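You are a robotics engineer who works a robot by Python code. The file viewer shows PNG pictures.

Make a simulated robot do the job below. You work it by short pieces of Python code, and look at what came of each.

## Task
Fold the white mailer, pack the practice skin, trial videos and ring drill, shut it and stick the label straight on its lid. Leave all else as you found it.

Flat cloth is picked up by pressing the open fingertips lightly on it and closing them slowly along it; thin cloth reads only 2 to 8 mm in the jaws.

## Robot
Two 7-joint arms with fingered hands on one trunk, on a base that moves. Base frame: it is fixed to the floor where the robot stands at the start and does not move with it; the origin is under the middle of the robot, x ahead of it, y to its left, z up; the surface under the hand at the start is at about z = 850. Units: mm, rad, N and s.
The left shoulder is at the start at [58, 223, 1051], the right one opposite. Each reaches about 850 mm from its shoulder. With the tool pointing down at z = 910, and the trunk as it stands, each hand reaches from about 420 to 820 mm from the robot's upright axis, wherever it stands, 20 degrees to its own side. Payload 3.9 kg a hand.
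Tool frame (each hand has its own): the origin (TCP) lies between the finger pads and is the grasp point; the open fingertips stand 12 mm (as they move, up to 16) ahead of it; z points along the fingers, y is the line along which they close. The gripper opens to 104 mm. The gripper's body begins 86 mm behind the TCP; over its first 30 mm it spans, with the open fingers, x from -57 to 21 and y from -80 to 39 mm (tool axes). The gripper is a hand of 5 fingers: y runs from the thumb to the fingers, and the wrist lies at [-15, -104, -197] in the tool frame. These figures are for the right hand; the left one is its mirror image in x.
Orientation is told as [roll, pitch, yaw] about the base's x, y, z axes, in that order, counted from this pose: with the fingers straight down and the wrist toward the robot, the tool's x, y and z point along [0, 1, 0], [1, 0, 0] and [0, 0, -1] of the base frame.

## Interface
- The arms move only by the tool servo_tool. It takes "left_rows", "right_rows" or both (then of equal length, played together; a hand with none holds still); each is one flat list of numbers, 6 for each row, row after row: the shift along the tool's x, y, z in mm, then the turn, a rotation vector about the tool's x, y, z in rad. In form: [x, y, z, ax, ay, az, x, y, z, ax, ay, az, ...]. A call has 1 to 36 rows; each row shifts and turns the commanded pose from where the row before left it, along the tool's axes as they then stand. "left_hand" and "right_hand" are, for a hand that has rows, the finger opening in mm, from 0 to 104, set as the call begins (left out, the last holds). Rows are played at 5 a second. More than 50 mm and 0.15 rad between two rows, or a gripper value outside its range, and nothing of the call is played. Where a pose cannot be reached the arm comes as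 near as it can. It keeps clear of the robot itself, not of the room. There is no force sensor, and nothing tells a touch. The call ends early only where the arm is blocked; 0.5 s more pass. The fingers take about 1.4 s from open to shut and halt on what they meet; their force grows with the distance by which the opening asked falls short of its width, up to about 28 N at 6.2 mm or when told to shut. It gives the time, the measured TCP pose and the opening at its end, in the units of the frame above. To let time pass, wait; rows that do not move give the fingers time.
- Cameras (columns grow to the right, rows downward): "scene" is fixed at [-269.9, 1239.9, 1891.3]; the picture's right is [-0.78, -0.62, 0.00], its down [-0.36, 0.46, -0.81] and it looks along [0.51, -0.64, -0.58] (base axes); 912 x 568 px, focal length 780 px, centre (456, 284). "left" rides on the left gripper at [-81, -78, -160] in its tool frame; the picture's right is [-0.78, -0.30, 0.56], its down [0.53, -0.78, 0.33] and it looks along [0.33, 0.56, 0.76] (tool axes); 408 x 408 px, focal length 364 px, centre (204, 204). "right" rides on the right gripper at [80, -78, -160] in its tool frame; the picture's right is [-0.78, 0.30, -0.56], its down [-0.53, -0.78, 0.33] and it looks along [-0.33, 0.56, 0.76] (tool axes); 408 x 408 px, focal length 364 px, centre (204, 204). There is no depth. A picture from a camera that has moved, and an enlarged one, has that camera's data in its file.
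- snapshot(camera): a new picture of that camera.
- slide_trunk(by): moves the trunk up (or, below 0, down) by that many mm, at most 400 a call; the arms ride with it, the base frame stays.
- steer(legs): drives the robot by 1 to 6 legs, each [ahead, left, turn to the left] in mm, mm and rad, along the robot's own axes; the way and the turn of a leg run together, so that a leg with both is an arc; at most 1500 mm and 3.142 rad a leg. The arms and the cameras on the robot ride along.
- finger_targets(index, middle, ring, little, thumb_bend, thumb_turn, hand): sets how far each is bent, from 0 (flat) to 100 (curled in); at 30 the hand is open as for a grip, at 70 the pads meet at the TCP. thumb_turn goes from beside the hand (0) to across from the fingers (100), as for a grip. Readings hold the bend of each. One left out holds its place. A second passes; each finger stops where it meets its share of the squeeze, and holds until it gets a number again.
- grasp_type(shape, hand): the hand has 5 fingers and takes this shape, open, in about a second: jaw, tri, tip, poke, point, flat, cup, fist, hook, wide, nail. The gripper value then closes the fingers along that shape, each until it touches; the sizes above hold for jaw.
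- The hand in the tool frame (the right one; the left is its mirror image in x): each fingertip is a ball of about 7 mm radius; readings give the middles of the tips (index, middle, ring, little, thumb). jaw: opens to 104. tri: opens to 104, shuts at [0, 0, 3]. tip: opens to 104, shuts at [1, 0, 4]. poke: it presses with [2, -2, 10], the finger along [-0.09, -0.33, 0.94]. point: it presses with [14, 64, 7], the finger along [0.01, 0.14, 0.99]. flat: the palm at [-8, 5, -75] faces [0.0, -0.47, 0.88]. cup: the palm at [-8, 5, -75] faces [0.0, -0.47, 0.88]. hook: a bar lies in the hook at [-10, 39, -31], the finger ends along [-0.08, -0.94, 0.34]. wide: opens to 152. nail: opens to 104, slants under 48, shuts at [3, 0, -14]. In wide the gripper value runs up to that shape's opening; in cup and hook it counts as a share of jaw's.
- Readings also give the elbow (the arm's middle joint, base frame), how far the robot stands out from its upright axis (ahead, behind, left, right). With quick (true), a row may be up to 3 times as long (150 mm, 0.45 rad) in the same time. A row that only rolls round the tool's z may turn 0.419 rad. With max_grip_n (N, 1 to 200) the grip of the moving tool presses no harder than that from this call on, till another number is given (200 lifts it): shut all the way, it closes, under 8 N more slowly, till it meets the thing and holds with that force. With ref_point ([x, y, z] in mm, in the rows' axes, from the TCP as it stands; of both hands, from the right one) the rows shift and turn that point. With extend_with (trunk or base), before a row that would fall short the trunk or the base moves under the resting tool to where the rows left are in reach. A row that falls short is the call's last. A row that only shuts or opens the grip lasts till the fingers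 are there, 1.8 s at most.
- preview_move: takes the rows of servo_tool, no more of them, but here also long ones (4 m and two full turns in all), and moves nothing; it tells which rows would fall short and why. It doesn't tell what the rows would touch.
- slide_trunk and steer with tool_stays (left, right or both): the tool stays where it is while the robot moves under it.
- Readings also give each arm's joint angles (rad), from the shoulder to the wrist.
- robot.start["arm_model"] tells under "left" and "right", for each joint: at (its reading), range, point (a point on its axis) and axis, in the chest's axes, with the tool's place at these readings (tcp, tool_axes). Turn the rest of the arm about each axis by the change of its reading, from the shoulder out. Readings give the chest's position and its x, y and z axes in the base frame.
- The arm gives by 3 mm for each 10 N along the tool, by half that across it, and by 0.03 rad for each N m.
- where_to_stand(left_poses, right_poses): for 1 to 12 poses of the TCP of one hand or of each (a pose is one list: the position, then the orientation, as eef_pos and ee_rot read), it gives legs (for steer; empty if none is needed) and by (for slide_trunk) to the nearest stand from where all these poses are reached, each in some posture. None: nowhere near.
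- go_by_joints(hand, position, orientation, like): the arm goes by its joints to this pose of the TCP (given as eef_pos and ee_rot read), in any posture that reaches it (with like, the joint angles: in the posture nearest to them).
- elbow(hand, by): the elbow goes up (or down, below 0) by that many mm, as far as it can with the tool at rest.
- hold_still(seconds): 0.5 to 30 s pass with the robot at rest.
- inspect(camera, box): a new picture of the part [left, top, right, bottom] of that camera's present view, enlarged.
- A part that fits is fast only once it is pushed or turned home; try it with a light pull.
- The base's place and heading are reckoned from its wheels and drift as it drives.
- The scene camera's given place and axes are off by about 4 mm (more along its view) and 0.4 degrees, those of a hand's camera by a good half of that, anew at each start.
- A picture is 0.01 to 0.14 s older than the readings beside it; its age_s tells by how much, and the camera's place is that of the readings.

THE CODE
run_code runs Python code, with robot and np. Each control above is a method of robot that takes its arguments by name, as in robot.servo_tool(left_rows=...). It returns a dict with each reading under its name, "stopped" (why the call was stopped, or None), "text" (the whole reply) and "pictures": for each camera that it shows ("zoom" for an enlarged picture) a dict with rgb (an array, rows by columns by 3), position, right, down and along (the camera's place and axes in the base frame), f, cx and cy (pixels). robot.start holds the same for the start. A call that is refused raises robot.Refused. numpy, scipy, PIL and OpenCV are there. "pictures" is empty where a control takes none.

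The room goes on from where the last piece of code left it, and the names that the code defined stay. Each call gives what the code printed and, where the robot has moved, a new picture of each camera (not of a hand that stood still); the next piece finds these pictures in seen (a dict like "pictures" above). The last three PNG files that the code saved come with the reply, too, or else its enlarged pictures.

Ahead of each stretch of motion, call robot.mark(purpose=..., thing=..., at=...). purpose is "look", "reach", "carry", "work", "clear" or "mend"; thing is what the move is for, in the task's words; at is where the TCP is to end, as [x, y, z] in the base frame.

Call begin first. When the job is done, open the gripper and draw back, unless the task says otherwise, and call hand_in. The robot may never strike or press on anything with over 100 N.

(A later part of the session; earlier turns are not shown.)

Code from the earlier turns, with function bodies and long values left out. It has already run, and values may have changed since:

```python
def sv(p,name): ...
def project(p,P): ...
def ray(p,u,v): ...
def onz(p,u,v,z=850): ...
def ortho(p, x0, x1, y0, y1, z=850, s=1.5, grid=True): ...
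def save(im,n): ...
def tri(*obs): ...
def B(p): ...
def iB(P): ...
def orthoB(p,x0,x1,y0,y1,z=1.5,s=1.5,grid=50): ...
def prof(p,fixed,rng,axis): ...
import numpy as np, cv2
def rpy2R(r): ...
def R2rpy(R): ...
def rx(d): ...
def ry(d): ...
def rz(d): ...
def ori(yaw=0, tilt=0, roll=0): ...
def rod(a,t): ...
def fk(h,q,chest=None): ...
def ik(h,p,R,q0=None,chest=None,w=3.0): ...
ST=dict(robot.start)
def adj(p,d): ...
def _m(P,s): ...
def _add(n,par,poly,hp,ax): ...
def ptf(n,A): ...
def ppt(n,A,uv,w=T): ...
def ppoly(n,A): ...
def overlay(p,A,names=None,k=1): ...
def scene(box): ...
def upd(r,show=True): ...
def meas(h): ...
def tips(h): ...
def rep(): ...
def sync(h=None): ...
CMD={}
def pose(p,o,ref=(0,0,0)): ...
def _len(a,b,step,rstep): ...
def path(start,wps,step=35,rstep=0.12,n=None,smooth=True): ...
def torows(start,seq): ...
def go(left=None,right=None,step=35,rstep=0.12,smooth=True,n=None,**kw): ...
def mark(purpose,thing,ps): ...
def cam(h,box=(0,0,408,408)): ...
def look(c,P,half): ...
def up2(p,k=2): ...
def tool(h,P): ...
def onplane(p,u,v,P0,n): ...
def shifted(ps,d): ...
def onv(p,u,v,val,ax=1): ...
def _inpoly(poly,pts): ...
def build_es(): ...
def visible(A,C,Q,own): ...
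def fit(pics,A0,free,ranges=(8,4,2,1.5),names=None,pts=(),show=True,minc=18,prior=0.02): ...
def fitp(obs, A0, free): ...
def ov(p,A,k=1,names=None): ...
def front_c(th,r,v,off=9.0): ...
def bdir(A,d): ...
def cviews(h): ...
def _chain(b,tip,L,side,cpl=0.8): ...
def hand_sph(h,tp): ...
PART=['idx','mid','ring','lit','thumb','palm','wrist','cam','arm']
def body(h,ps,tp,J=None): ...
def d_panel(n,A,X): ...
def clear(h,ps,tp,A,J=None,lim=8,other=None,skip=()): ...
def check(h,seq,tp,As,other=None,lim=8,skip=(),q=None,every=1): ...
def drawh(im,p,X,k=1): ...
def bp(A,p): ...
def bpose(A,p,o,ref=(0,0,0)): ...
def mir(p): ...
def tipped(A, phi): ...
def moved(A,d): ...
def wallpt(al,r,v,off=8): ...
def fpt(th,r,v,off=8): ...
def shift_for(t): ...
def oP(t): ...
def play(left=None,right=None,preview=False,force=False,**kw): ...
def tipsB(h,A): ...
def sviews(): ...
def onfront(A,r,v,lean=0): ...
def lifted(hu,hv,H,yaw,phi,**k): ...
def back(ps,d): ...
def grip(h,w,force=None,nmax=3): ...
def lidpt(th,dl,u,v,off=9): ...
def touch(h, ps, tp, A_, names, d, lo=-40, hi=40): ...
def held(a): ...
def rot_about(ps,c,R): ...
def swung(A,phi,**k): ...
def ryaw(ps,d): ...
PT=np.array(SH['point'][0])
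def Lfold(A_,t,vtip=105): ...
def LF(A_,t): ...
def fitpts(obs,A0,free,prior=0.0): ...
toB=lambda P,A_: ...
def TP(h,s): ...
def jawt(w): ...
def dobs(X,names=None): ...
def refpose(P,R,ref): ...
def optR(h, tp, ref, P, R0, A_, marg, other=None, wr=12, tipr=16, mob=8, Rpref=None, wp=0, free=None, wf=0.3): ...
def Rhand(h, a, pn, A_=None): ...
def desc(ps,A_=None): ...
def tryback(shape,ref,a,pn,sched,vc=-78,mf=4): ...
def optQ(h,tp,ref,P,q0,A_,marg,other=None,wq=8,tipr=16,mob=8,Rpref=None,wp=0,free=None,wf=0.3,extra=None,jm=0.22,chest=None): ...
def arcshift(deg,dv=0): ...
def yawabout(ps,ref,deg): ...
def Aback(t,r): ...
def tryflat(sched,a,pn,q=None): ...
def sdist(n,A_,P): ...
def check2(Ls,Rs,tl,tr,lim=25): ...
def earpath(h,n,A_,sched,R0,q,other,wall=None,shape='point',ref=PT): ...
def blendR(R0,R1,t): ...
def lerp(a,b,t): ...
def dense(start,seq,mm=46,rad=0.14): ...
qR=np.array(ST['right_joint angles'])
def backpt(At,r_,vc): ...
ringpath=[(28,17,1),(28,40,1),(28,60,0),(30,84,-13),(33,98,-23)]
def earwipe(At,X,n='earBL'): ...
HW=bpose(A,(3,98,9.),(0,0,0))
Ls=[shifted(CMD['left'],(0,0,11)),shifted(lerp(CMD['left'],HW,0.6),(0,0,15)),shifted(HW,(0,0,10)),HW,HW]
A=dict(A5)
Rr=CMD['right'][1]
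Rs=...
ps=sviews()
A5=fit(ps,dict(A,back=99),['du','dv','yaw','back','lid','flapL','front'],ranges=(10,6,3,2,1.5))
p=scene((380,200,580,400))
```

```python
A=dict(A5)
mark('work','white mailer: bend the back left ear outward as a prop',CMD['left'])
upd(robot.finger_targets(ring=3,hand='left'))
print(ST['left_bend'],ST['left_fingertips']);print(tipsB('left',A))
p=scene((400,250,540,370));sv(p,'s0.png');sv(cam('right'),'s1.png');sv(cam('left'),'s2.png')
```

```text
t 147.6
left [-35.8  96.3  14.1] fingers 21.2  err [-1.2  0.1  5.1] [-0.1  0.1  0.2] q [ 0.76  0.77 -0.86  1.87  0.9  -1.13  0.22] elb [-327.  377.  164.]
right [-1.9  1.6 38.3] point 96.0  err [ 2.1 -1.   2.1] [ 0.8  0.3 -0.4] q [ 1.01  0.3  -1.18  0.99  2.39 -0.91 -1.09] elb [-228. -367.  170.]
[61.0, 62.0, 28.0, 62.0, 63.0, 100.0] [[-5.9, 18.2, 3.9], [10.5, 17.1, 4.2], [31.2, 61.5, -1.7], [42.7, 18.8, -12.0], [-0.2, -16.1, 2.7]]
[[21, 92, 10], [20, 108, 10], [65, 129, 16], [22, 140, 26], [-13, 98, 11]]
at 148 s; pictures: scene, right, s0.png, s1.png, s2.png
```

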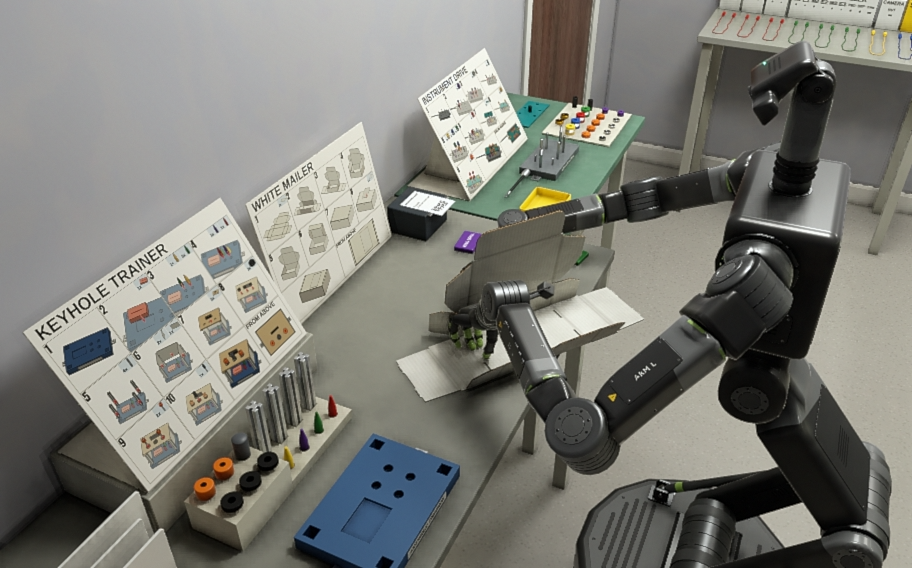

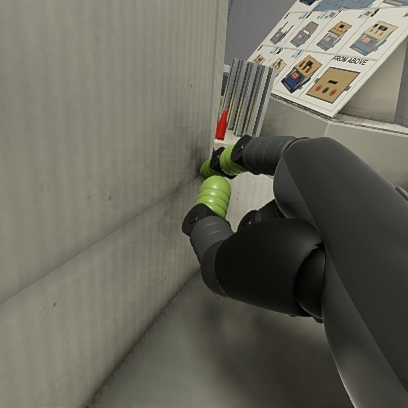

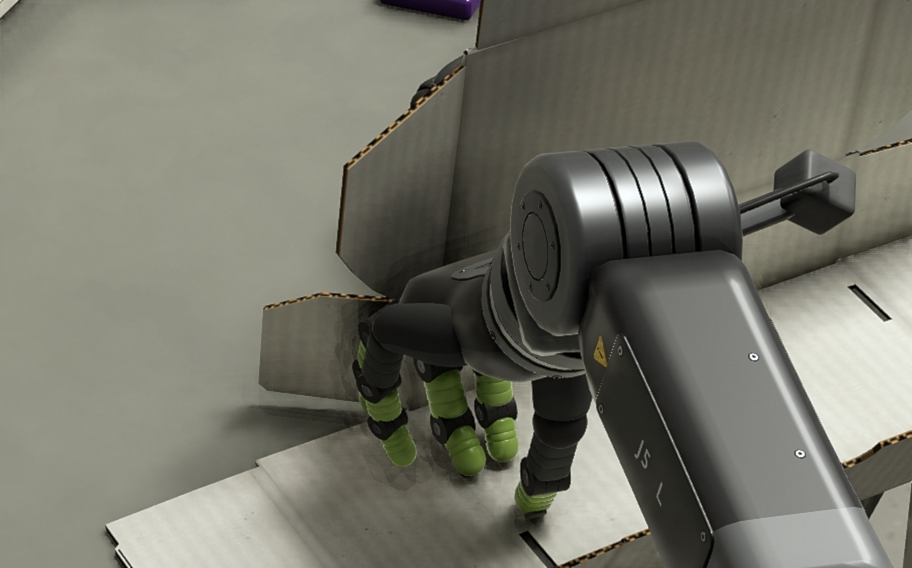

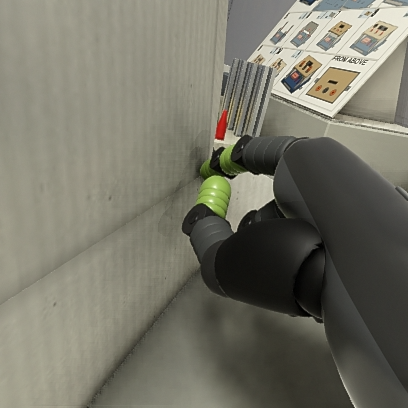

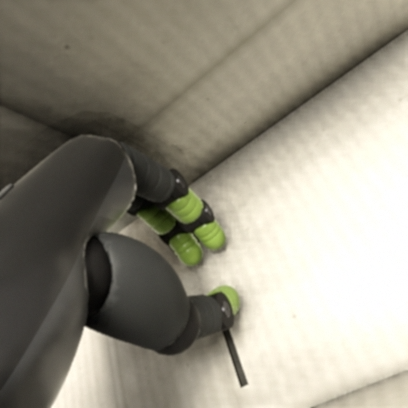

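```python
ps=sviews()
A5=fit(ps+[p],dict(A,earBL=-38,back=99),['du','dv','yaw','back','lid','flapL','earBL'],ranges=(10,6,3,2,1.5))
save(ov(p,A5),'s0.png')
X=body('left',meas('left'),np.array(ST['left_fingertips']))
for n in ['back','lid','flapL','earBL']:
    d=d_panel(n,A5,X);j=d.argmin();print(n,round(d[j],1),PART[int(X[j,4])],np.round(toB(X[j],A5)))
```

```text
{'du': -95.4, 'dv': 19.0, 'yaw': -35.9, 'back': 98.8, 'lid': 1.0, 'flapL': 11.7, 'earBL': -33.8} n 463 inl 424 med 0.25
back 5.1 ring [ 57. 127.  58.]
lid 14.2 mid [ 38. 108.  62.]
flapL 4.8 ring [ 44. 127.  70.]
earBL 1.2 ring [ 66. 128.  34.]
at 148 s; pictures: s0.png
```

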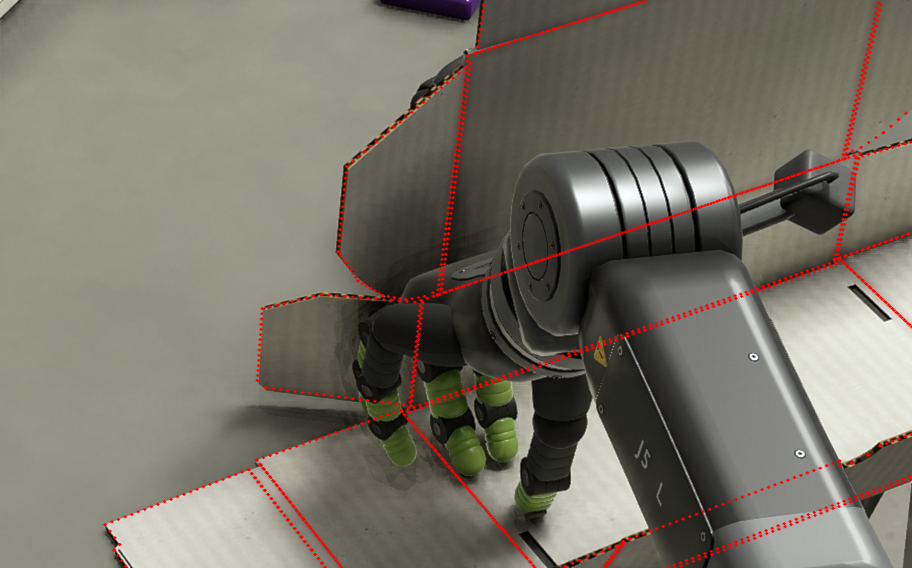

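```python
upd(robot.finger_targets(ring=3,hand='left'))
print(ST['left_bend'],ST['left_fingertips']);print(tipsB('left',A))
p=scene((400,250,540,370));ps=sviews()
A6=fit(ps+[p],dict(A5,earBL=-60 if ST['left_bend'][2]<20 else -36),['du','dv','yaw','back','lid','flapL','earBL'],ranges=(16,10,6,3,2,1.5))
save(ov(p,A6),'s0.png')
```

```text
t 149.3
left [-35.3  96.4  14. ] fingers 21.1  err [-0.7  0.2  5. ] [-0.2  0.7  0.5] q [ 0.76  0.77 -0.86  1.86  0.92 -1.14  0.22] elb [-327.  375.  165.]
right [-2.2  1.9 38. ] point 0.0  err [ 1.9 -0.7  1.8] [ 0.7  0.3 -0.4] q [ 1.01  0.3  -1.18  0.99  2.39 -0.91 -1.09] elb [-228. -367.  170.]
[62.0, 62.0, 3.0, 62.0, 63.0, 100.0] [[-5.9, 18.2, 3.9], [10.5, 17.1, 4.2], [32.6, 94.8, -22.6], [42.7, 18.8, -12.0], [-1.1, -18.6, 2.5]]
[[22, 92, 10], [20, 109, 10], [98, 131, 36], [22, 141, 25], [-15, 97, 12]]
{'du': -97.4, 'dv': 19.1, 'yaw': -36.8, 'back': 100.6, 'lid': 0.9, 'flapL': -9.0, 'earBL': -48.5} n 464 inl 432 med 0.23
at 149 s; pictures: scene, right, s0.png
```

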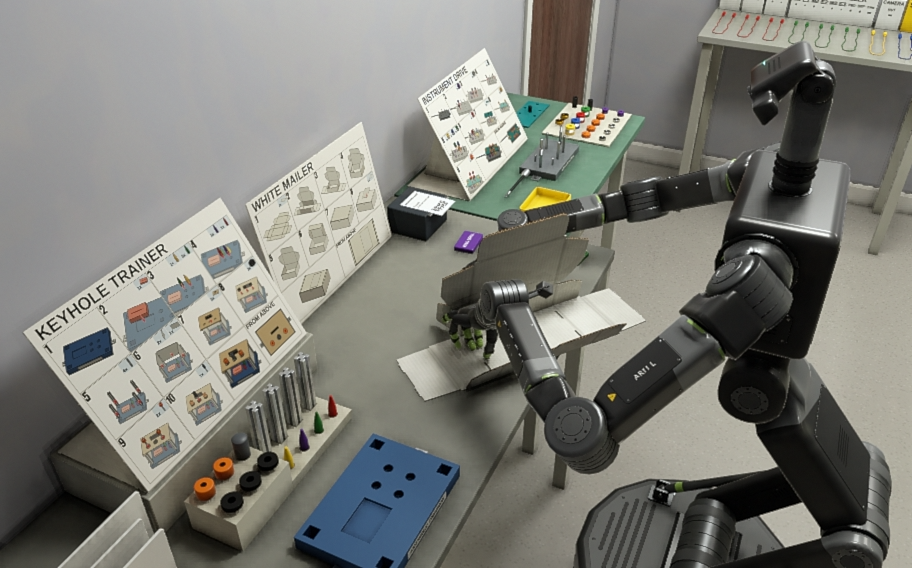

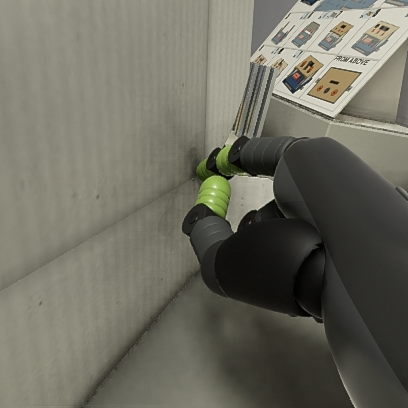

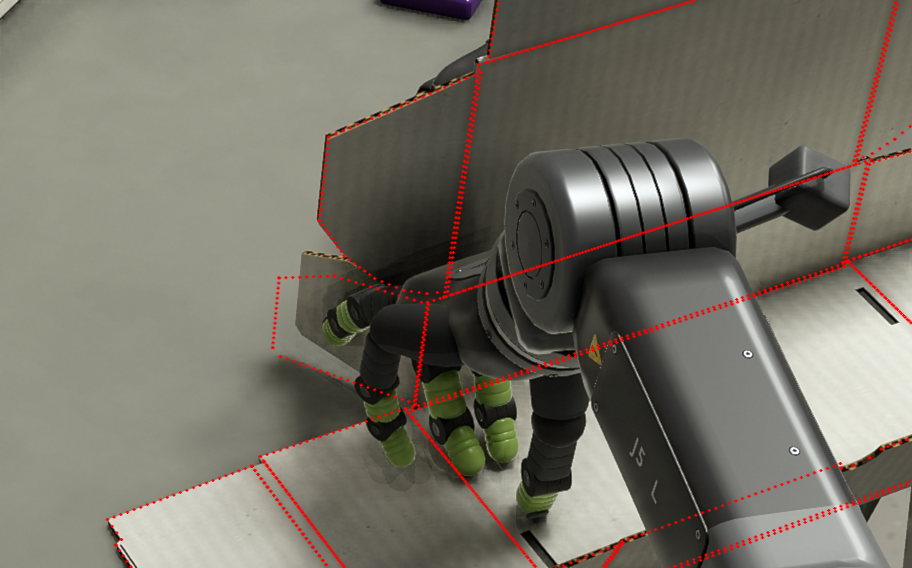

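```python
A=dict(A6,earBL=-68)
R0=CMD['right']
Rs=[shifted(R0,bdir(A,(d,-dv_,0))) for d,dv_ in [(7,0),(14,0),(21,0),(30,4),(42,20)]]
mark('clear','white mailer: let the back wall rest on its ear',Rs[-1])
r=play(right=Rs)
p=scene((400,230,540,370));ps=sviews()
A6=fit(ps+[p],dict(A,back=86,earBL=-63,flapL=0),['du','dv','yaw','back','lid','flapL','earBL'],ranges=(10,6,3,2,1.5))
save(ov(p,A6),'s0.png');print(tipsB('left',A6),tipsB('right',A6))
```

```text
NOTE ["right joints allow a turn about the tool's z of: [2.967, -0.349]"]
t 151.0
left [-35.7  96.3  15. ] fingers 21.2  err [-1.1  0.1  6. ] [-0.1 -0.   0.4] q [ 0.76  0.77 -0.86  1.87  0.9  -1.13  0.22] elb [-327.  377.  167.]
right [ 16.6 -38.1  35.6] point 0.0  err [-0.9  0.5 -0.6] [0.4 0.  0.2] q [ 1.03  0.31 -1.13  0.87  2.39 -1.05 -1.15] elb [-226. -371.  177.]
{'du': -97.8, 'dv': 18.5, 'yaw': -37.8, 'back': 85.0, 'lid': 1.4, 'flapL': 3.0, 'earBL': -70.1} n 658 inl 586 med 0.23
[[20, 94, 11], [18, 111, 11], [94, 137, 35], [19, 143, 27], [-15, 98, 13]] [[104, 70, 76], [170, 3, 69], [183, 6, 64], [196, 10, 61], [123, 33, 78]]
at 151 s; pictures: scene, right, s0.png
```

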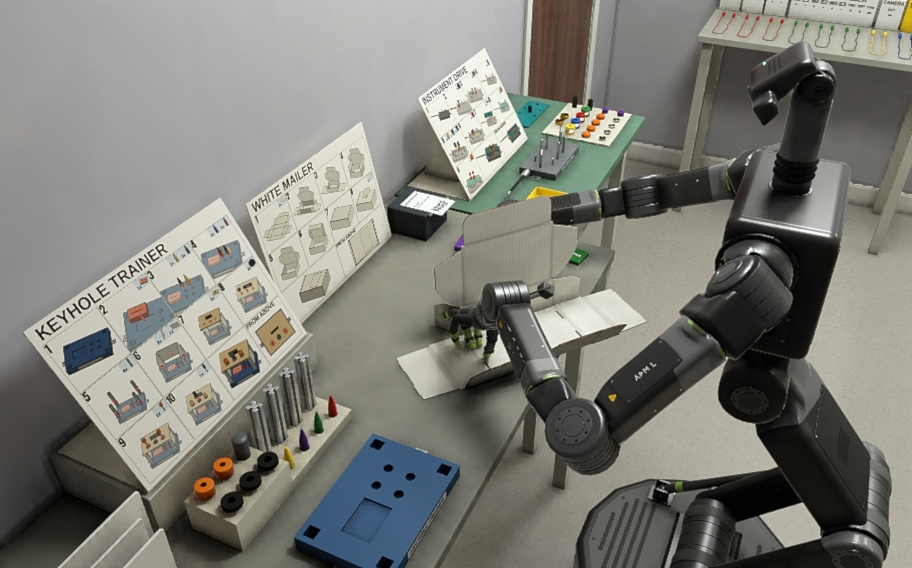

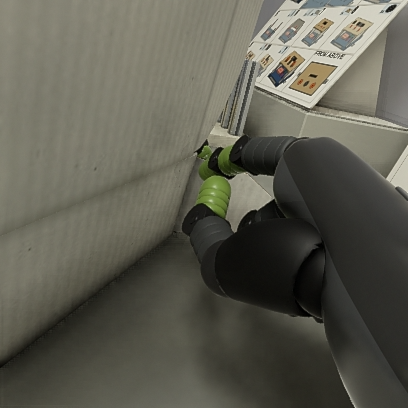

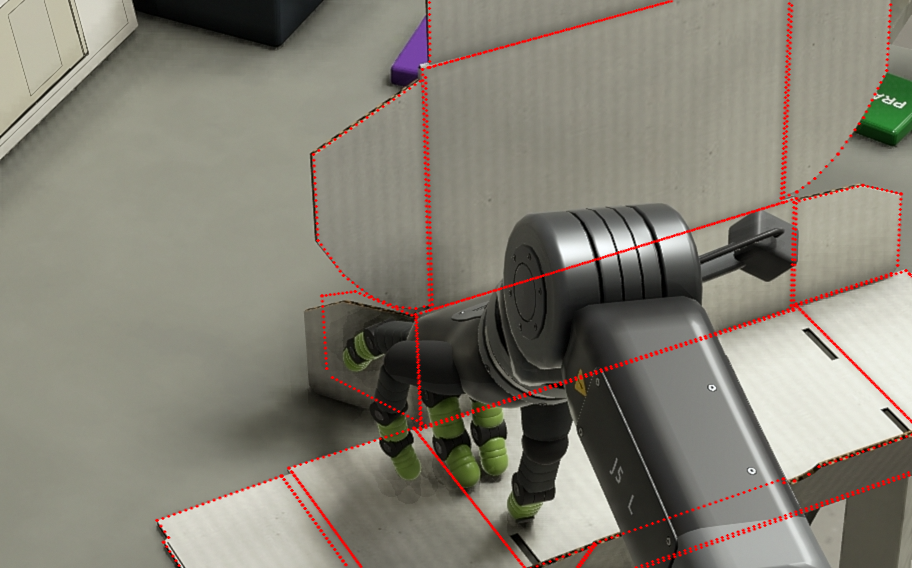

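```python
A=dict(A6,earBL=-57,flapL=3,lid=1)
qR=np.array(ST['right_joint angles']);qL=np.array(ST['left_joint angles'])
XL=body('left',meas('left'),np.array(ST['left_fingertips']),ik('left',*CMD['left'],q0=qL)[2])
def earman(h,n,A_,sched,R0,R1,ref=PT):
    out=[];sg=1 if n[-1]=='L' else -1;su=1 if n[3]=='B' else -1;wn='back' if su>0 else 'front'
    ref=mir(ref) if h=='left' else ref
    for i,(phi,s,d,dw) in enumerate(sched):
        At=dict(A_);At[n]=phi;At[wn]=A_[wn]+dw
        out.append((refpose(ppt(n,At,(su*(71.5+s),sg*(111.5+d)),-7.5),blendR(R0,R1,i/(len(sched)-1)),ref),At))
    return out
scB=[(0,42,46,0),(20,42,47,0),(45,42,49,0),(70,42,52,0),(92,42,55,0),(114,42,58,0)]
eB=earman('right','earBR',A,scB,Rhand('right',(-0.3,0.94,-0.12),(-0.1,-0.15,-0.97),A),Rhand('right',(0.1,0.99,-0.05),(-0.1,0,-1),A))
PB=[e[0] for e in eB]
check('right',PB,TP('right','point'),[e[1] for e in eB],lim=10,q=qR)
w1=refpose(bp(A,(118,-60,70)),blendR(CMD['right'][1],PB[0][1],0.5),PT);preB=refpose(bp(A,(98,-155,46)),PB[0][1],PT)
S0=path(CMD['right'],[w1,preB],n=7)
check('right',S0,TP('right','point'),[A]*7,lim=10,q=qR)
```

```text
0  [ 0.2  0.9 -0.5  1.9  2.  -0.8 -1.1] elb [-449. -540.  134.] idx-earBR:0
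1  [ 0.   0.8 -0.3  2.   1.8 -0.7 -1. ] elb [-484. -528.  115.] idx-earBR:0
2  [-0.1  0.8 -0.3  2.1  1.6 -0.6 -0.8] elb [-506. -521.  107.] idx-earBR:0
3  [-0.1  0.7 -0.3  2.2  1.3 -0.5 -0.6] elb [-522. -503.   91.] idx-earBR:0
4  [-0.2  0.6 -0.3  2.2  1.  -0.6 -0.5] elb [-537. -468.   67.] idx-earBR:0
5  [-0.2  0.5 -0.4  2.2  0.8 -0.6 -0.4] elb [-545. -429.   46.] idx-earBR:0
0  [ 0.8  0.3 -0.7  1.1  2.  -1.1 -1. ] elb [-263. -384.  132.] 
1  [ 0.7  0.4 -0.6  1.2  1.9 -1.2 -0.9] elb [-292. -401.  111.] 
2  [ 0.6  0.4 -0.5  1.4  1.8 -1.2 -0.9] elb [-320. -421.   98.] 
3  [ 0.5  0.5 -0.4  1.5  1.8 -1.2 -0.9] elb [-348. -440.   90.] 
4  [ 0.4  0.6 -0.4  1.6  1.8 -1.1 -0.9] elb [-381. -459.   84.] 
5  [ 0.3  0.6 -0.3  1.7  1.7 -1.1 -1. ] elb [-419. -473.   80.] 
6  [ 0.1  0.6 -0.2  1.8  1.7 -1.1 -1. ] elb [-459. -483.   78.]
at 151 s; pictures: none, as the robot has not moved
```

```python
out1=refpose(bp(A,(16,-152,48)),PB[-1][1],PT)
Rs=dense(CMD['right'],S0+PB+[PB[-1]]+path(PB[-1],[out1],n=4))
mark('work','white mailer: fold the back right ear in',PB[-1])
r=play(right=Rs)
ps=sviews()+cviews('right') if False else sviews()+[cam('right')]
A6=fit(ps,dict(A,earBR=65),['du','dv','yaw','back','lid','front','earBR'],ranges=(10,6,3,2,1.5))
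p=scene((440,240,640,370));save(ov(p,A6),'s0.png');save(ov(ps[-1],A6),'s1.png');print(tipsB('left',A6),tipsB('right',A6))
```

```text
NOTE ["right joints allow a turn about the tool's z of: [2.269, -0.349]"]
t 156.1
left [-37.5  93.9  15.5] fingers 21.5  err [-2.9 -2.3  6.5] [ 0.2 -0.3 -0.1] q [ 0.76  0.77 -0.86  1.87  0.9  -1.13  0.21] elb [-327.  377.  167.]
right [-202.3 -154.1    9.2] point 0.0  err [ 2.8 -0.6  0.1] [0.2 0.2 0.1] q [ 0.56  1.17 -1.46  2.29  2.17  0.41 -1.26] elb [-423. -579.  213.]
{'du': -102.1, 'dv': 19.4, 'yaw': -38.4, 'back': 84.8, 'lid': -1.2, 'front': 67.0, 'earBR': 67.7} n 128 inl 62 med 1.04
[[21, 94, 12], [21, 110, 11], [97, 137, 37], [21, 142, 28], [-14, 99, 12]] [[24, -147, 49], [40, -241, 50], [53, -246, 50], [66, -250, 52], [17, -189, 50]]
at 156 s; pictures: scene, right, s0.png, s1.png
```

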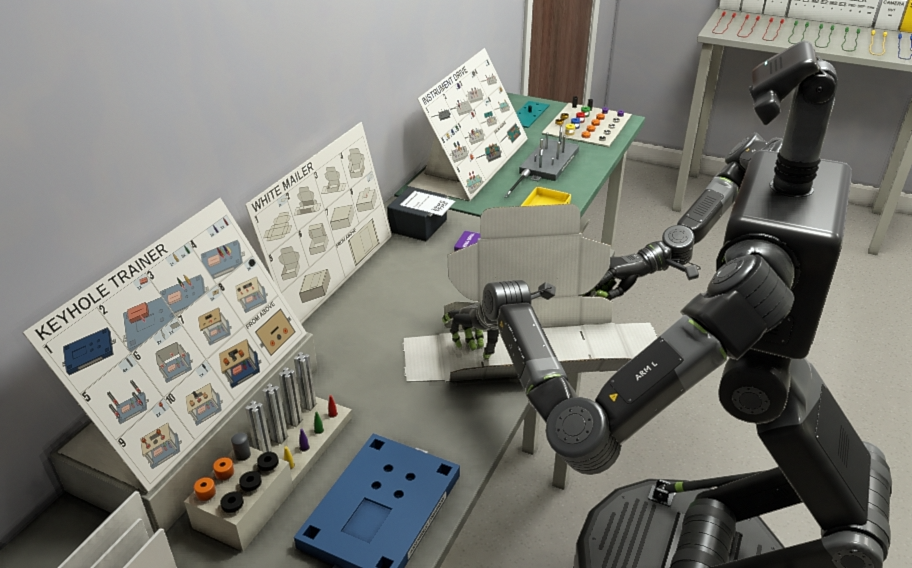

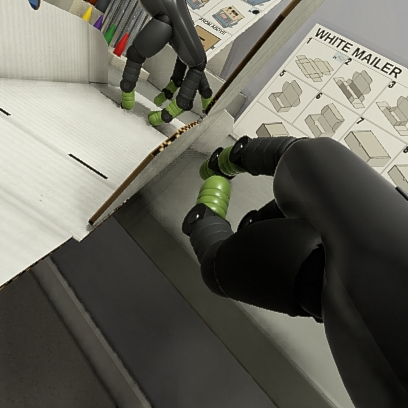

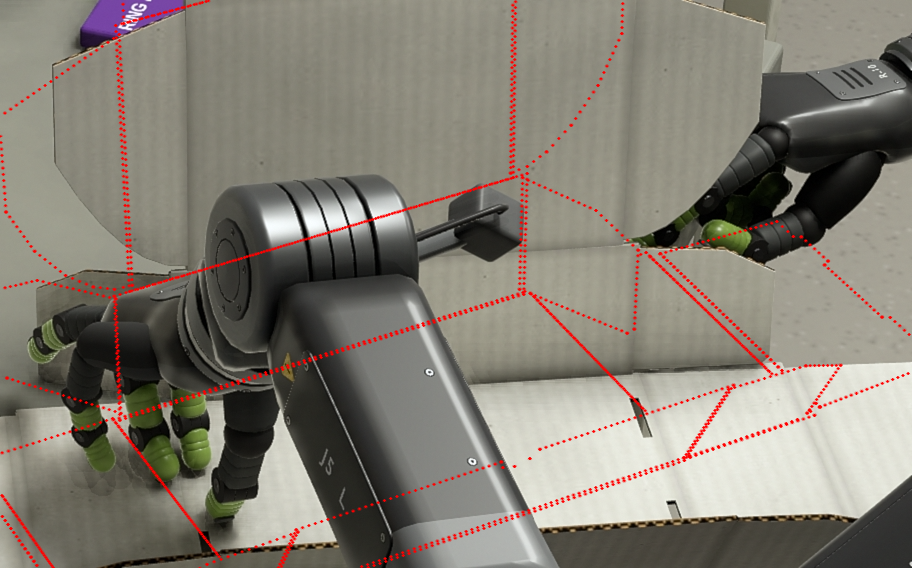

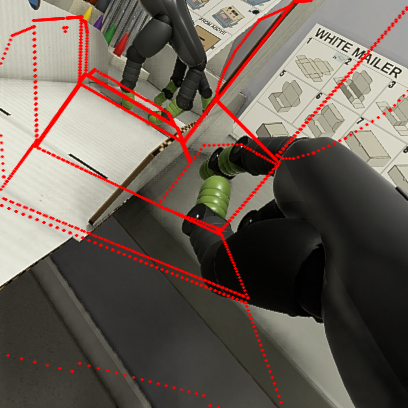

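```python
def yawed(A_,c,deg):
    # turn the blank about the blank-frame point c
    P=bp(A_,(c[0],c[1],0));n=dict(A_);n['yaw']=A_['yaw']+deg;d=P-rz(n['yaw'])@np.array([c[0],c[1],0.]);n['du'],n['dv']=d[0],d[1];return n
best=None
for dg in (-18,-21,-24,-27):
    A7=fit(ps,dict(yawed(A,(15,103),dg),earBR=5),['du','dv','yaw','back','front','earBR'],ranges=(16,10,6,3,2,1.5))
A7=fit(ps,A7,['du','dv','yaw','back','lid','front','earBR','earBL','flapL','flapR'])
p=scene((380,190,680,400));save(ov(p,A7),'s0.png');print(tipsB('left',A7),tipsB('right',A7))
```

```text
{'du': -126.9, 'dv': 44.1, 'yaw': -58.9, 'back': 79.5, 'front': 62.5, 'earBR': 1.0} n 513 inl 418 med 0.33
{'du': -126.9, 'dv': 44.1, 'yaw': -58.9, 'back': 79.5, 'front': 62.6, 'earBR': 1.0} n 513 inl 419 med 0.32
{'du': -126.9, 'dv': 44.1, 'yaw': -58.9, 'back': 79.5, 'front': 63.5, 'earBR': 0.9} n 511 inl 420 med 0.32
{'du': -126.8, 'dv': 44.3, 'yaw': -58.9, 'back': 87.1, 'front': 63.4, 'earBR': 39.5} n 326 inl 266 med 0.28
{'du': -126.8, 'dv': 44.2, 'yaw': -58.9, 'back': 87.3, 'lid': -8.5, 'front': 62.6, 'earBR': 41.2, 'earBL': -66.9, 'flapL': 2.0, 'flapR': -5.0} n 332 inl 289 med 0.27
[[21, 104, 12], [15, 118, 11], [77, 170, 37], [5, 149, 28], [-13, 96, 12]] [[108, -121, 49], [155, -203, 50], [170, -204, 50], [184, -203, 52], [116, -163, 50]]
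at 156 s; pictures: s0.png
```

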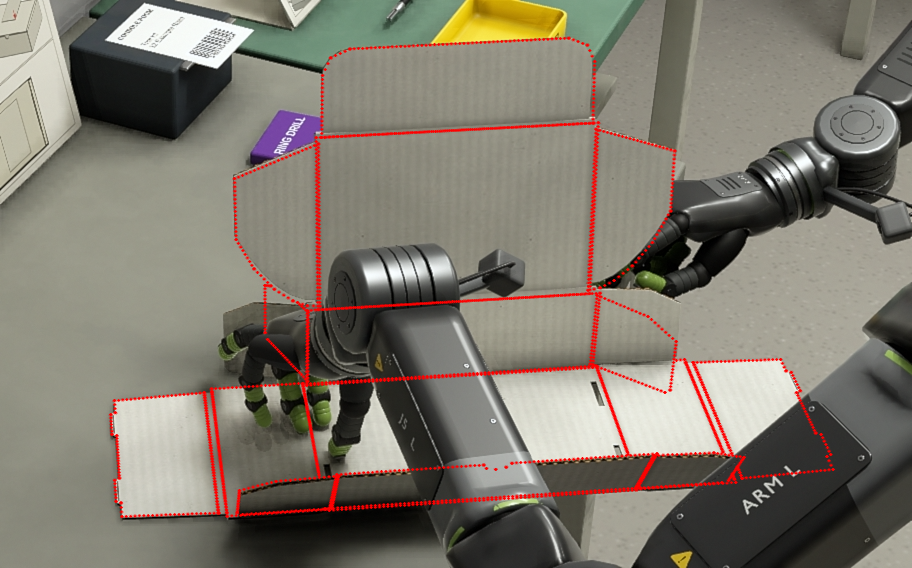

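```python
A7=fit(ps,dict(A7,back=79.5,earBR=1,lid=0,earBL=-25,flapR=0,flapL=3),['du','dv','yaw','back','lid','front','earBR','earBL','flapL'])
A=dict(A7);p=scene((400,250,540,370));save(ov(p,A),'s0.png')
qR=np.array(ST['right_joint angles']);qL=np.array(ST['left_joint angles'])
XL=body('left',meas('left'),np.array(ST['left_fingertips']),ik('left',*CMD['left'],q0=qL)[2])
print(desc(CMD['right'],A),tipsB('right',A))
for a,pn,vc in [((-0.3,0.95,-0.1),(0.5,0.1,-0.85),-112),((-0.3,0.9,-0.3),(0.55,-0.1,-0.83),-108),((-0.4,0.85,-0.35),(0.7,0,-0.7),-108)]:
    P=ppt('back',A,(71.5+34,vc),9.0);ps_=refpose(P,Rhand('right',a,pn,A),PT)
    check('right',[ps_],TP('right','point'),[A],lim=10,q=qR,other=XL)
    print(np.round(iB(ps_[0]+ps_[1]@[80,-78,-160])),np.round(iB(ps_[0]+ps_[1]@[-15,-104,-197])));play(right=[ps_],preview=True)
```

```text
{'du': -126.9, 'dv': 44.2, 'yaw': -58.9, 'back': 79.3, 'lid': 1.2, 'front': 63.4, 'earBR': 1.0, 'earBL': -24.0, 'flapL': 3.8} n 543 inl 425 med 0.3
('a', [-0.26, 0.96, -0.05], 'pn', [-0.08, -0.07, -0.99]) [[108, -121, 49], [155, -203, 50], [170, -204, 50], [184, -203, 52], [116, -163, 50]]
0  [ 0.8  1.  -1.8  2.4  2.4  0.8 -2.1] elb [-363. -552.  195.] idx-back:0 idx-earBR:-1 thumb-earBR:-9 palm-earBR:10
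[-380. -182.   51.] [-348. -260.  113.]
PREVIEW: every row is in reach

0  [ 1.3  0.9 -2.1  2.5  2.8  1.  -2.1] elb [-289. -530.  262.] idx-back:0 idx-earBR:1 thumb-earBR:-8 mid-flapR:7 palm-flapR:6
[-370. -177.   95.] [-327. -246.  162.]
PREVIEW: every row is in reach

0  [ 1.5  0.8 -2.3  2.4  2.8  0.9 -2.2] elb [-268. -519.  307.] idx-back:0 idx-earBR:1 thumb-earBR:-6 mid-flapR:2 ring-flapR:5 palm-flapR:1
[-355. -200.   93.] [-310. -251.  173.]
PREVIEW: every row is in reach
at 156 s; pictures: scene, s0.png
```

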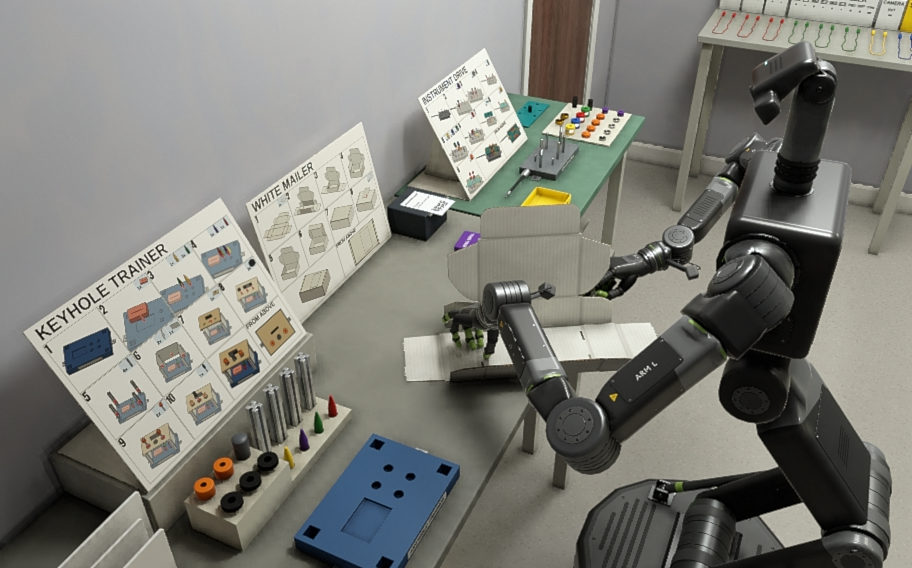

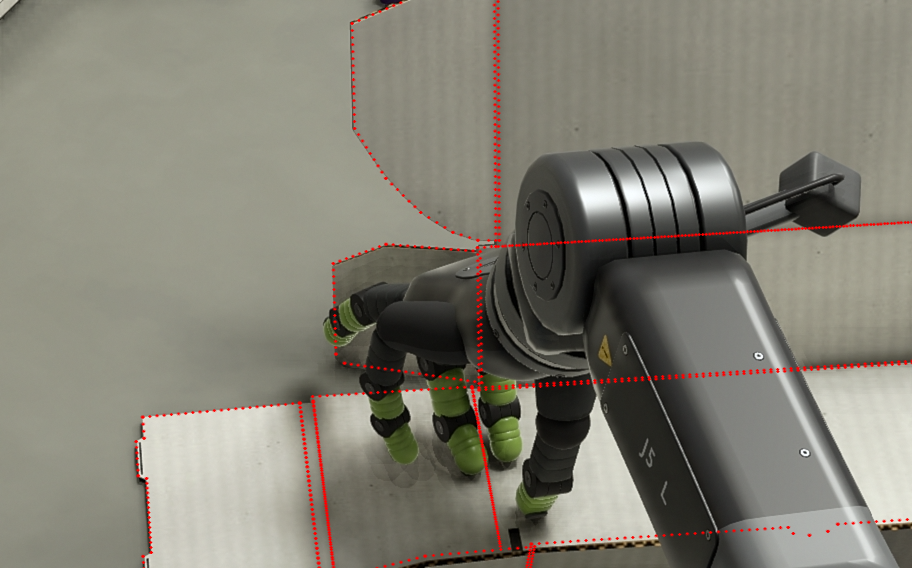

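```python
for a,pn,vc in [((-0.12,1,-0.05),(0.2,0,-0.97),-130),((-0.2,1,-0.05),(0.2,0,-0.97),-134),((-0.2,1,-0.25),(0.3,-0.15,-0.9),-130)]:
    P=ppt('back',A,(71.5+42,vc),9.0);ps_=refpose(P,Rhand('right',a,pn,A),PT)
    check('right',[ps_],TP('right','point'),[A],lim=10,q=qR,other=XL)
    print(np.round(iB(ps_[0]+ps_[1]@[80,-78,-160])),np.round(iB(ps_[0]+ps_[1]@[-15,-104,-197])));play(right=[ps_],preview=True)
print(np.round(iB(CMD['right'][0]+CMD['right'][1]@[80,-78,-160])),np.round(iB(CMD['right'][0]+CMD['right'][1]@[-15,-104,-197])))
```

```text
0  [ 0.5  1.  -1.6  2.4  2.3  0.9 -1.8] elb [-412. -551.  160.] idx-earBR:-0 thumb-earBR:-6
[-410. -156.   73.] [-387. -253.  105.]
PREVIEW: every row is in reach

0  [ 0.5  1.  -1.6  2.4  2.3  0.8 -1.8] elb [-410. -562.  178.] idx-earBR:-0 thumb-earBR:-8
[-407. -174.   73.] [-377. -269.  105.]
PREVIEW: every row is in reach

0 IKERR 6 [ 0.9  1.  -1.8  2.5  2.7  1.  -2. ] elb [-350. -551.  207.] idx-earBR:-0 thumb-earBR:-9
[-399. -166.  106.] [-364. -253.  153.]
PREVIEW: every row is in reach

[-367. -218.   97.] [-328. -316.  101.]
at 156 s; pictures: scene
```

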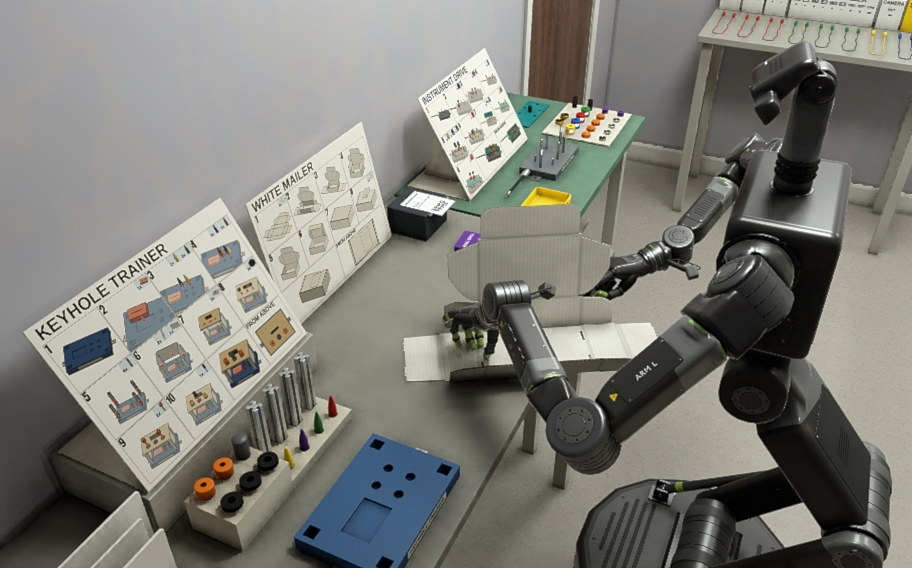

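```python
Rr=CMD['right'][1];piv=(15,103)
R_end=Rhand('right',(0.25,0.96,-0.12),(0.1,-0.12,-0.98),yawed(A,piv,34))
sw=[(0,70,-160),(3,70,-159),(7,70,-155),(11,69,-148),(15,69,-138),(19,68,-126),(23,67,-114),(27,67,-104),(31,67,-98),(34,67,-95)]
SWs=[];SA=[]
for i,(dg,u_,v_) in enumerate(sw):
    At=dict(yawed(A,piv,dg),back=np.interp(dg,[8,22],[79.3,85]),earBL=np.interp(dg,[8,22],[-24,-60]),earBR=-4);SA.append(At)
    SWs.append(refpose(bp(At,(u_,v_,42)),blendR(Rr,R_end,i/9),PT))
app=[refpose(bp(A,x),Rr,PT) for x in [(107,-150,52),(104,-180,62),(86,-192,66),(66,-184,56),(63,-166,44)]]
check('right',app,TP('right','point'),[A]*5,lim=8,q=qR)
check('right',SWs,TP('right','point'),SA,lim=6,q=qR)
cP=bp(A,(15,103,10))
Lsw=[CMD['left']]*len(app)+[rot_about(CMD['left'],cP,rz(max(0,dg-22)*0.92)) for dg,_,_ in sw]
tpl=np.array(ST['left_fingertips'])
check('left',Lsw[-6:],tpl,SA[-6:],lim=3,q=qL)
play(right=app+SWs,left=Lsw,preview=True)
```

```text
0  [ 0.5  1.2 -1.5  2.3  2.1  0.4 -1.2] elb [-439. -593.  226.] 
1  [ 0.4  1.3 -1.4  2.4  2.   0.4 -1.1] elb [-462. -603.  245.] 
2  [ 0.3  1.3 -1.4  2.5  2.   0.5 -1.2] elb [-468. -602.  240.] 
3  [ 0.3  1.2 -1.4  2.5  2.1  0.5 -1.4] elb [-460. -591.  213.] idx-earBR:7
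4  [ 0.4  1.1 -1.5  2.4  2.1  0.5 -1.4] elb [-445. -581.  196.] idx-earBR:4
0  [ 0.4  1.2 -1.5  2.4  2.1  0.5 -1.3] elb [-438. -581.  200.] idx-earBR:1
1  [ 0.5  1.2 -1.5  2.4  2.1  0.5 -1.3] elb [-436. -585.  210.] idx-earBR:2
2  [ 0.6  1.2 -1.5  2.3  2.1  0.4 -1.3] elb [-431. -588.  220.] idx-earBR:3
3  [ 0.6  1.2 -1.6  2.3  2.1  0.4 -1.3] elb [-421. -589.  228.] idx-earBR:4
4  [ 0.8  1.2 -1.6  2.3  2.2  0.4 -1.3] elb [-406. -587.  234.] idx-earBR:2
5  [ 0.9  1.2 -1.7  2.2  2.2  0.4 -1.3] elb [-386. -582.  240.] idx-earBR:1 mid-earBR:2
6  [ 1.   1.1 -1.8  2.2  2.3  0.4 -1.3] elb [-367. -575.  246.] idx-back:0 idx-earBR:0 mid-earBR:-6
7  [ 1.1  1.1 -1.8  2.1  2.3  0.3 -1.3] elb [-349. -569.  253.] idx-back:0 idx-earBR:2 mid-earBR:-10 ring-earBR:4
8  [ 1.2  1.  -1.9  2.1  2.3  0.3 -1.2] elb [-336. -563.  259.] idx-back:0 idx-earBR:4 mid-earBR:-10 ring-earBR:-1
9  [ 1.2  1.  -1.9  2.   2.3  0.3 -1.2] elb [-326. -558.  265.] idx-back:0 idx-earBR:6 mid-earBR:-9 ring-earBR:-4
0  [ 0.8  0.8 -0.9  1.8  0.9 -1.1  0.2] elb [-327.  379.  175.] idx-bottom:-4 mid-bottom:-2 thumb-bottom:-5 idx-sideL:2 mid-sideL:-5 thumb-sideL:1 idx-table:-3 mid-table:-3 thumb-table:-3
1  [ 0.8  0.8 -1.   1.8  0.9 -1.1  0.2] elb [-324.  383.  182.] idx-bottom:-4 mid-bottom:-2 thumb-bottom:-5 idx-sideL:3 mid-sideL:-5 thumb-sideL:-1 idx-table:-3 mid-table:-3 thumb-table:-3
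2  [ 0.8  0.8 -1.   1.8  0.9 -1.   0.3] elb [-322.  385.  188.] idx-bottom:-4 mid-bottom:-2 thumb-bottom:-5 mid-sideL:-5 thumb-sideL:-2 idx-table:-3 mid-table:-3 thumb-table:-3
3  [ 0.9  0.8 -1.   1.9  0.9 -1.   0.4] elb [-321.  386.  190.] idx-bottom:-4 mid-bottom:-2 thumb-bottom:-5 mid-sideL:-5 thumb-sideL:-2 idx-table:-3 mid-table:-3 thumb-table:-3
4  [ 0.9  0.8 -1.1  1.9  0.8 -1.1  0.5] elb [-320.  387.  193.] idx-bottom:-4 mid-bottom:-2 thumb-bottom:-5 mid-sideL:-5 thumb-sideL:-3 idx-table:-3 mid-table:-3 thumb-table:-3
5  [ 0.9  0.8 -1.1  1.9  0.8 -1.1  0.6] elb [-318.  387.  196.] idx-bottom:-4 mid-bottom:-2 thumb-bottom:-5 mid-sideL:-5 thumb-sideL:-3 idx-table:-3 mid-table:-3 thumb-table:-3
PREVIEW: every row is in reach
at 156 s; pictures: scene
```

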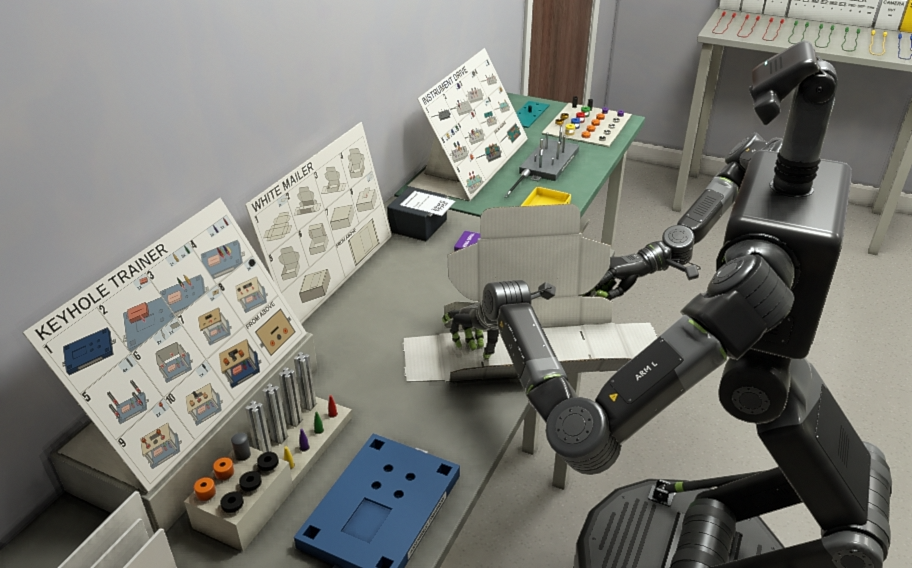

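```python
sw=[(0,70,-160),(2,70,-159),(4.5,70,-157),(7,70,-153),(10,69,-147),(13,69,-141),(16,69,-135),(19,69,-130)]
SWs=[refpose(bp(yawed(A,piv,dg),(u_,v_,42)),blendR(Rr,R_end,dg/34),PT) for dg,u_,v_ in sw]
mark('mend','white mailer: swing the blank back',SWs[-1])
r=play(right=dense(CMD['right'],app+SWs))
ps=sviews()
for dg in (12,17):
    A7=fit(ps,dict(yawed(A,piv,dg),back=82,earBL=-45,earBR=-8),['du','dv','yaw','back','earBR','earBL'],ranges=(16,10,6,3,2,1.5))
p=scene((380,190,680,400));save(ov(p,A7),'s0.png');print(tipsB('left',A7),tipsB('right',A7))
```

```text
NOTE ["right joints allow a turn about the tool's z of: [2.443, -4.712]"]
t 159.2
left [-35.6  95.5  13.9] fingers 20.5  err [-1.  -0.7  4.9] [-0.  -0.5  0. ] q [ 0.75  0.77 -0.86  1.87  0.9  -1.12  0.22] elb [-326.  379.  163.]
right [-158.8 -176.3    5.4] point 96.0  err [ 2.2  0.1 -1.1] [ 0.6 -0.1  0.3] q [ 0.66  1.18 -1.43  2.2   2.24  0.27 -1.35] elb [-415. -582.  225.]
{'du': -105.3, 'dv': 16.4, 'yaw': -40.7, 'back': 82.6, 'earBR': 24.1, 'earBL': -74.2} n 379 inl 336 med 0.22
{'du': -105.2, 'dv': 16.3, 'yaw': -40.7, 'back': 82.6, 'earBR': -4.9, 'earBL': -74.3} n 385 inl 346 med 0.22
[[20, 101, 10], [17, 117, 10], [93, 149, 36], [17, 149, 26], [-15, 103, 12]] [[71, -131, 41], [94, -221, 49], [108, -225, 51], [121, -228, 55], [66, -172, 44]]
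at 159 s; pictures: scene, right, s0.png
```

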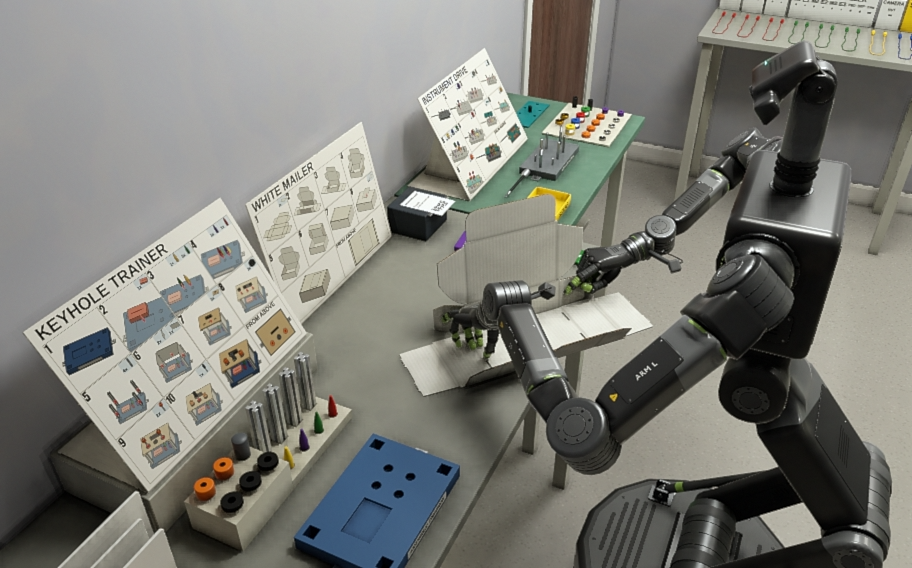

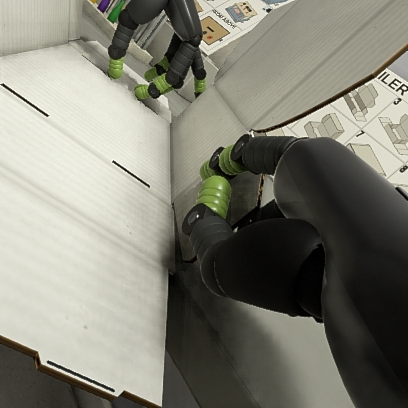

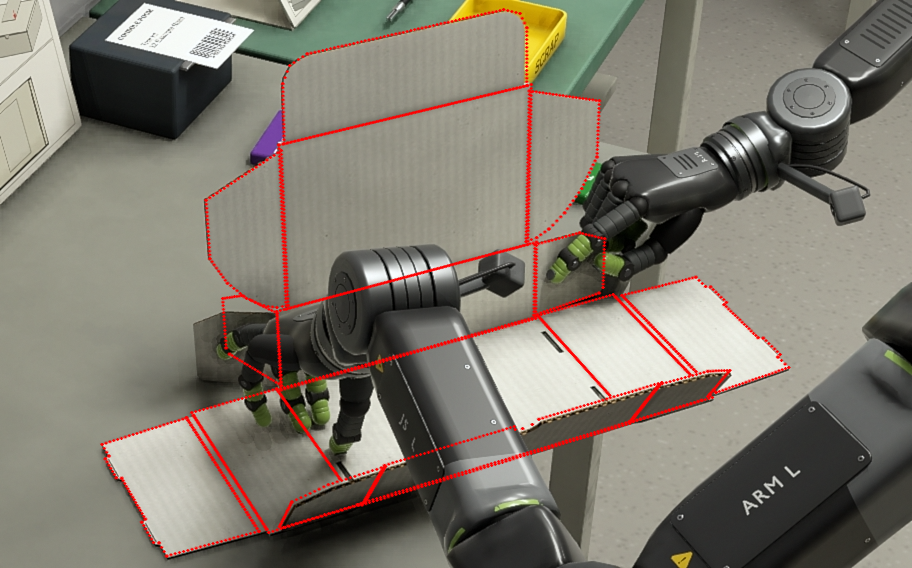

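```python
A=dict(A7,earBL=-42,earBR=-5);piv=(10,108)
R1_=CMD['right'][1]
sw=[(2.5,69,-129),(5,68,-128),(7.5,68,-128),(10,67,-128),(12.5,67,-128),(14.5,67,-128),(16.5,67,-128)]
SWs=[refpose(bp(yawed(A,piv,dg),(u_,v_,42)),blendR(R1_,R_end,dg/16.5),PT) for dg,u_,v_ in sw]
cP=bp(A,(10,108,10));Lsw=[rot_about(CMD['left'],cP,rz(max(0,dg-11.5))) for dg,_,_ in sw]
mark('mend','white mailer: swing the blank back',SWs[-1])
r=play(right=SWs,left=Lsw)
ps=sviews();p=scene((380,190,680,400));p2=scene((400,250,540,370))
A7=fit(ps,dict(yawed(A,piv,15),back=85,earBL=-62,earBR=-8),['du','dv','yaw','back','front'],ranges=(16,10,6,3,2,1.5))
save(ov(p,A7),'s0.png');save(ov(p2,A7),'s1.png');print(tipsB('left',A7),tipsB('right',A7))
```

```text
NOTE ["left joints allow a turn about the tool's z of: [3.142, -1.396]", "right joints allow a turn about the tool's z of: [1.047, -4.538]"]
t 161.8
left [-34.3  94.6  15. ] fingers 20.0  err [ 0.7 -1.   6. ] [-0.2 -0.5  0.8] q [ 0.74  0.76 -0.85  1.89  0.81 -1.16  0.34] elb [-328.  374.  159.]
right [ -88.  -197.6    9.8] point 96.0  err [2.1 0.6 0. ] [ 0.2 -0.1  0.4] q [ 0.89  1.13 -1.51  2.01  2.35  0.12 -1.41] elb [-377. -575.  238.]
{'du': -77.4, 'dv': -1.1, 'yaw': -23.8, 'back': 84.7, 'front': 61.2} n 406 inl 349 med 0.24
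[[18, 96, 11], [19, 113, 11], [99, 128, 36], [24, 145, 27], [-16, 105, 13]] [[65, -129, 43], [64, -222, 56], [76, -230, 59], [88, -235, 64], [51, -169, 46]]
at 162 s; pictures: scene, right, left, s0.png, s1.png
```

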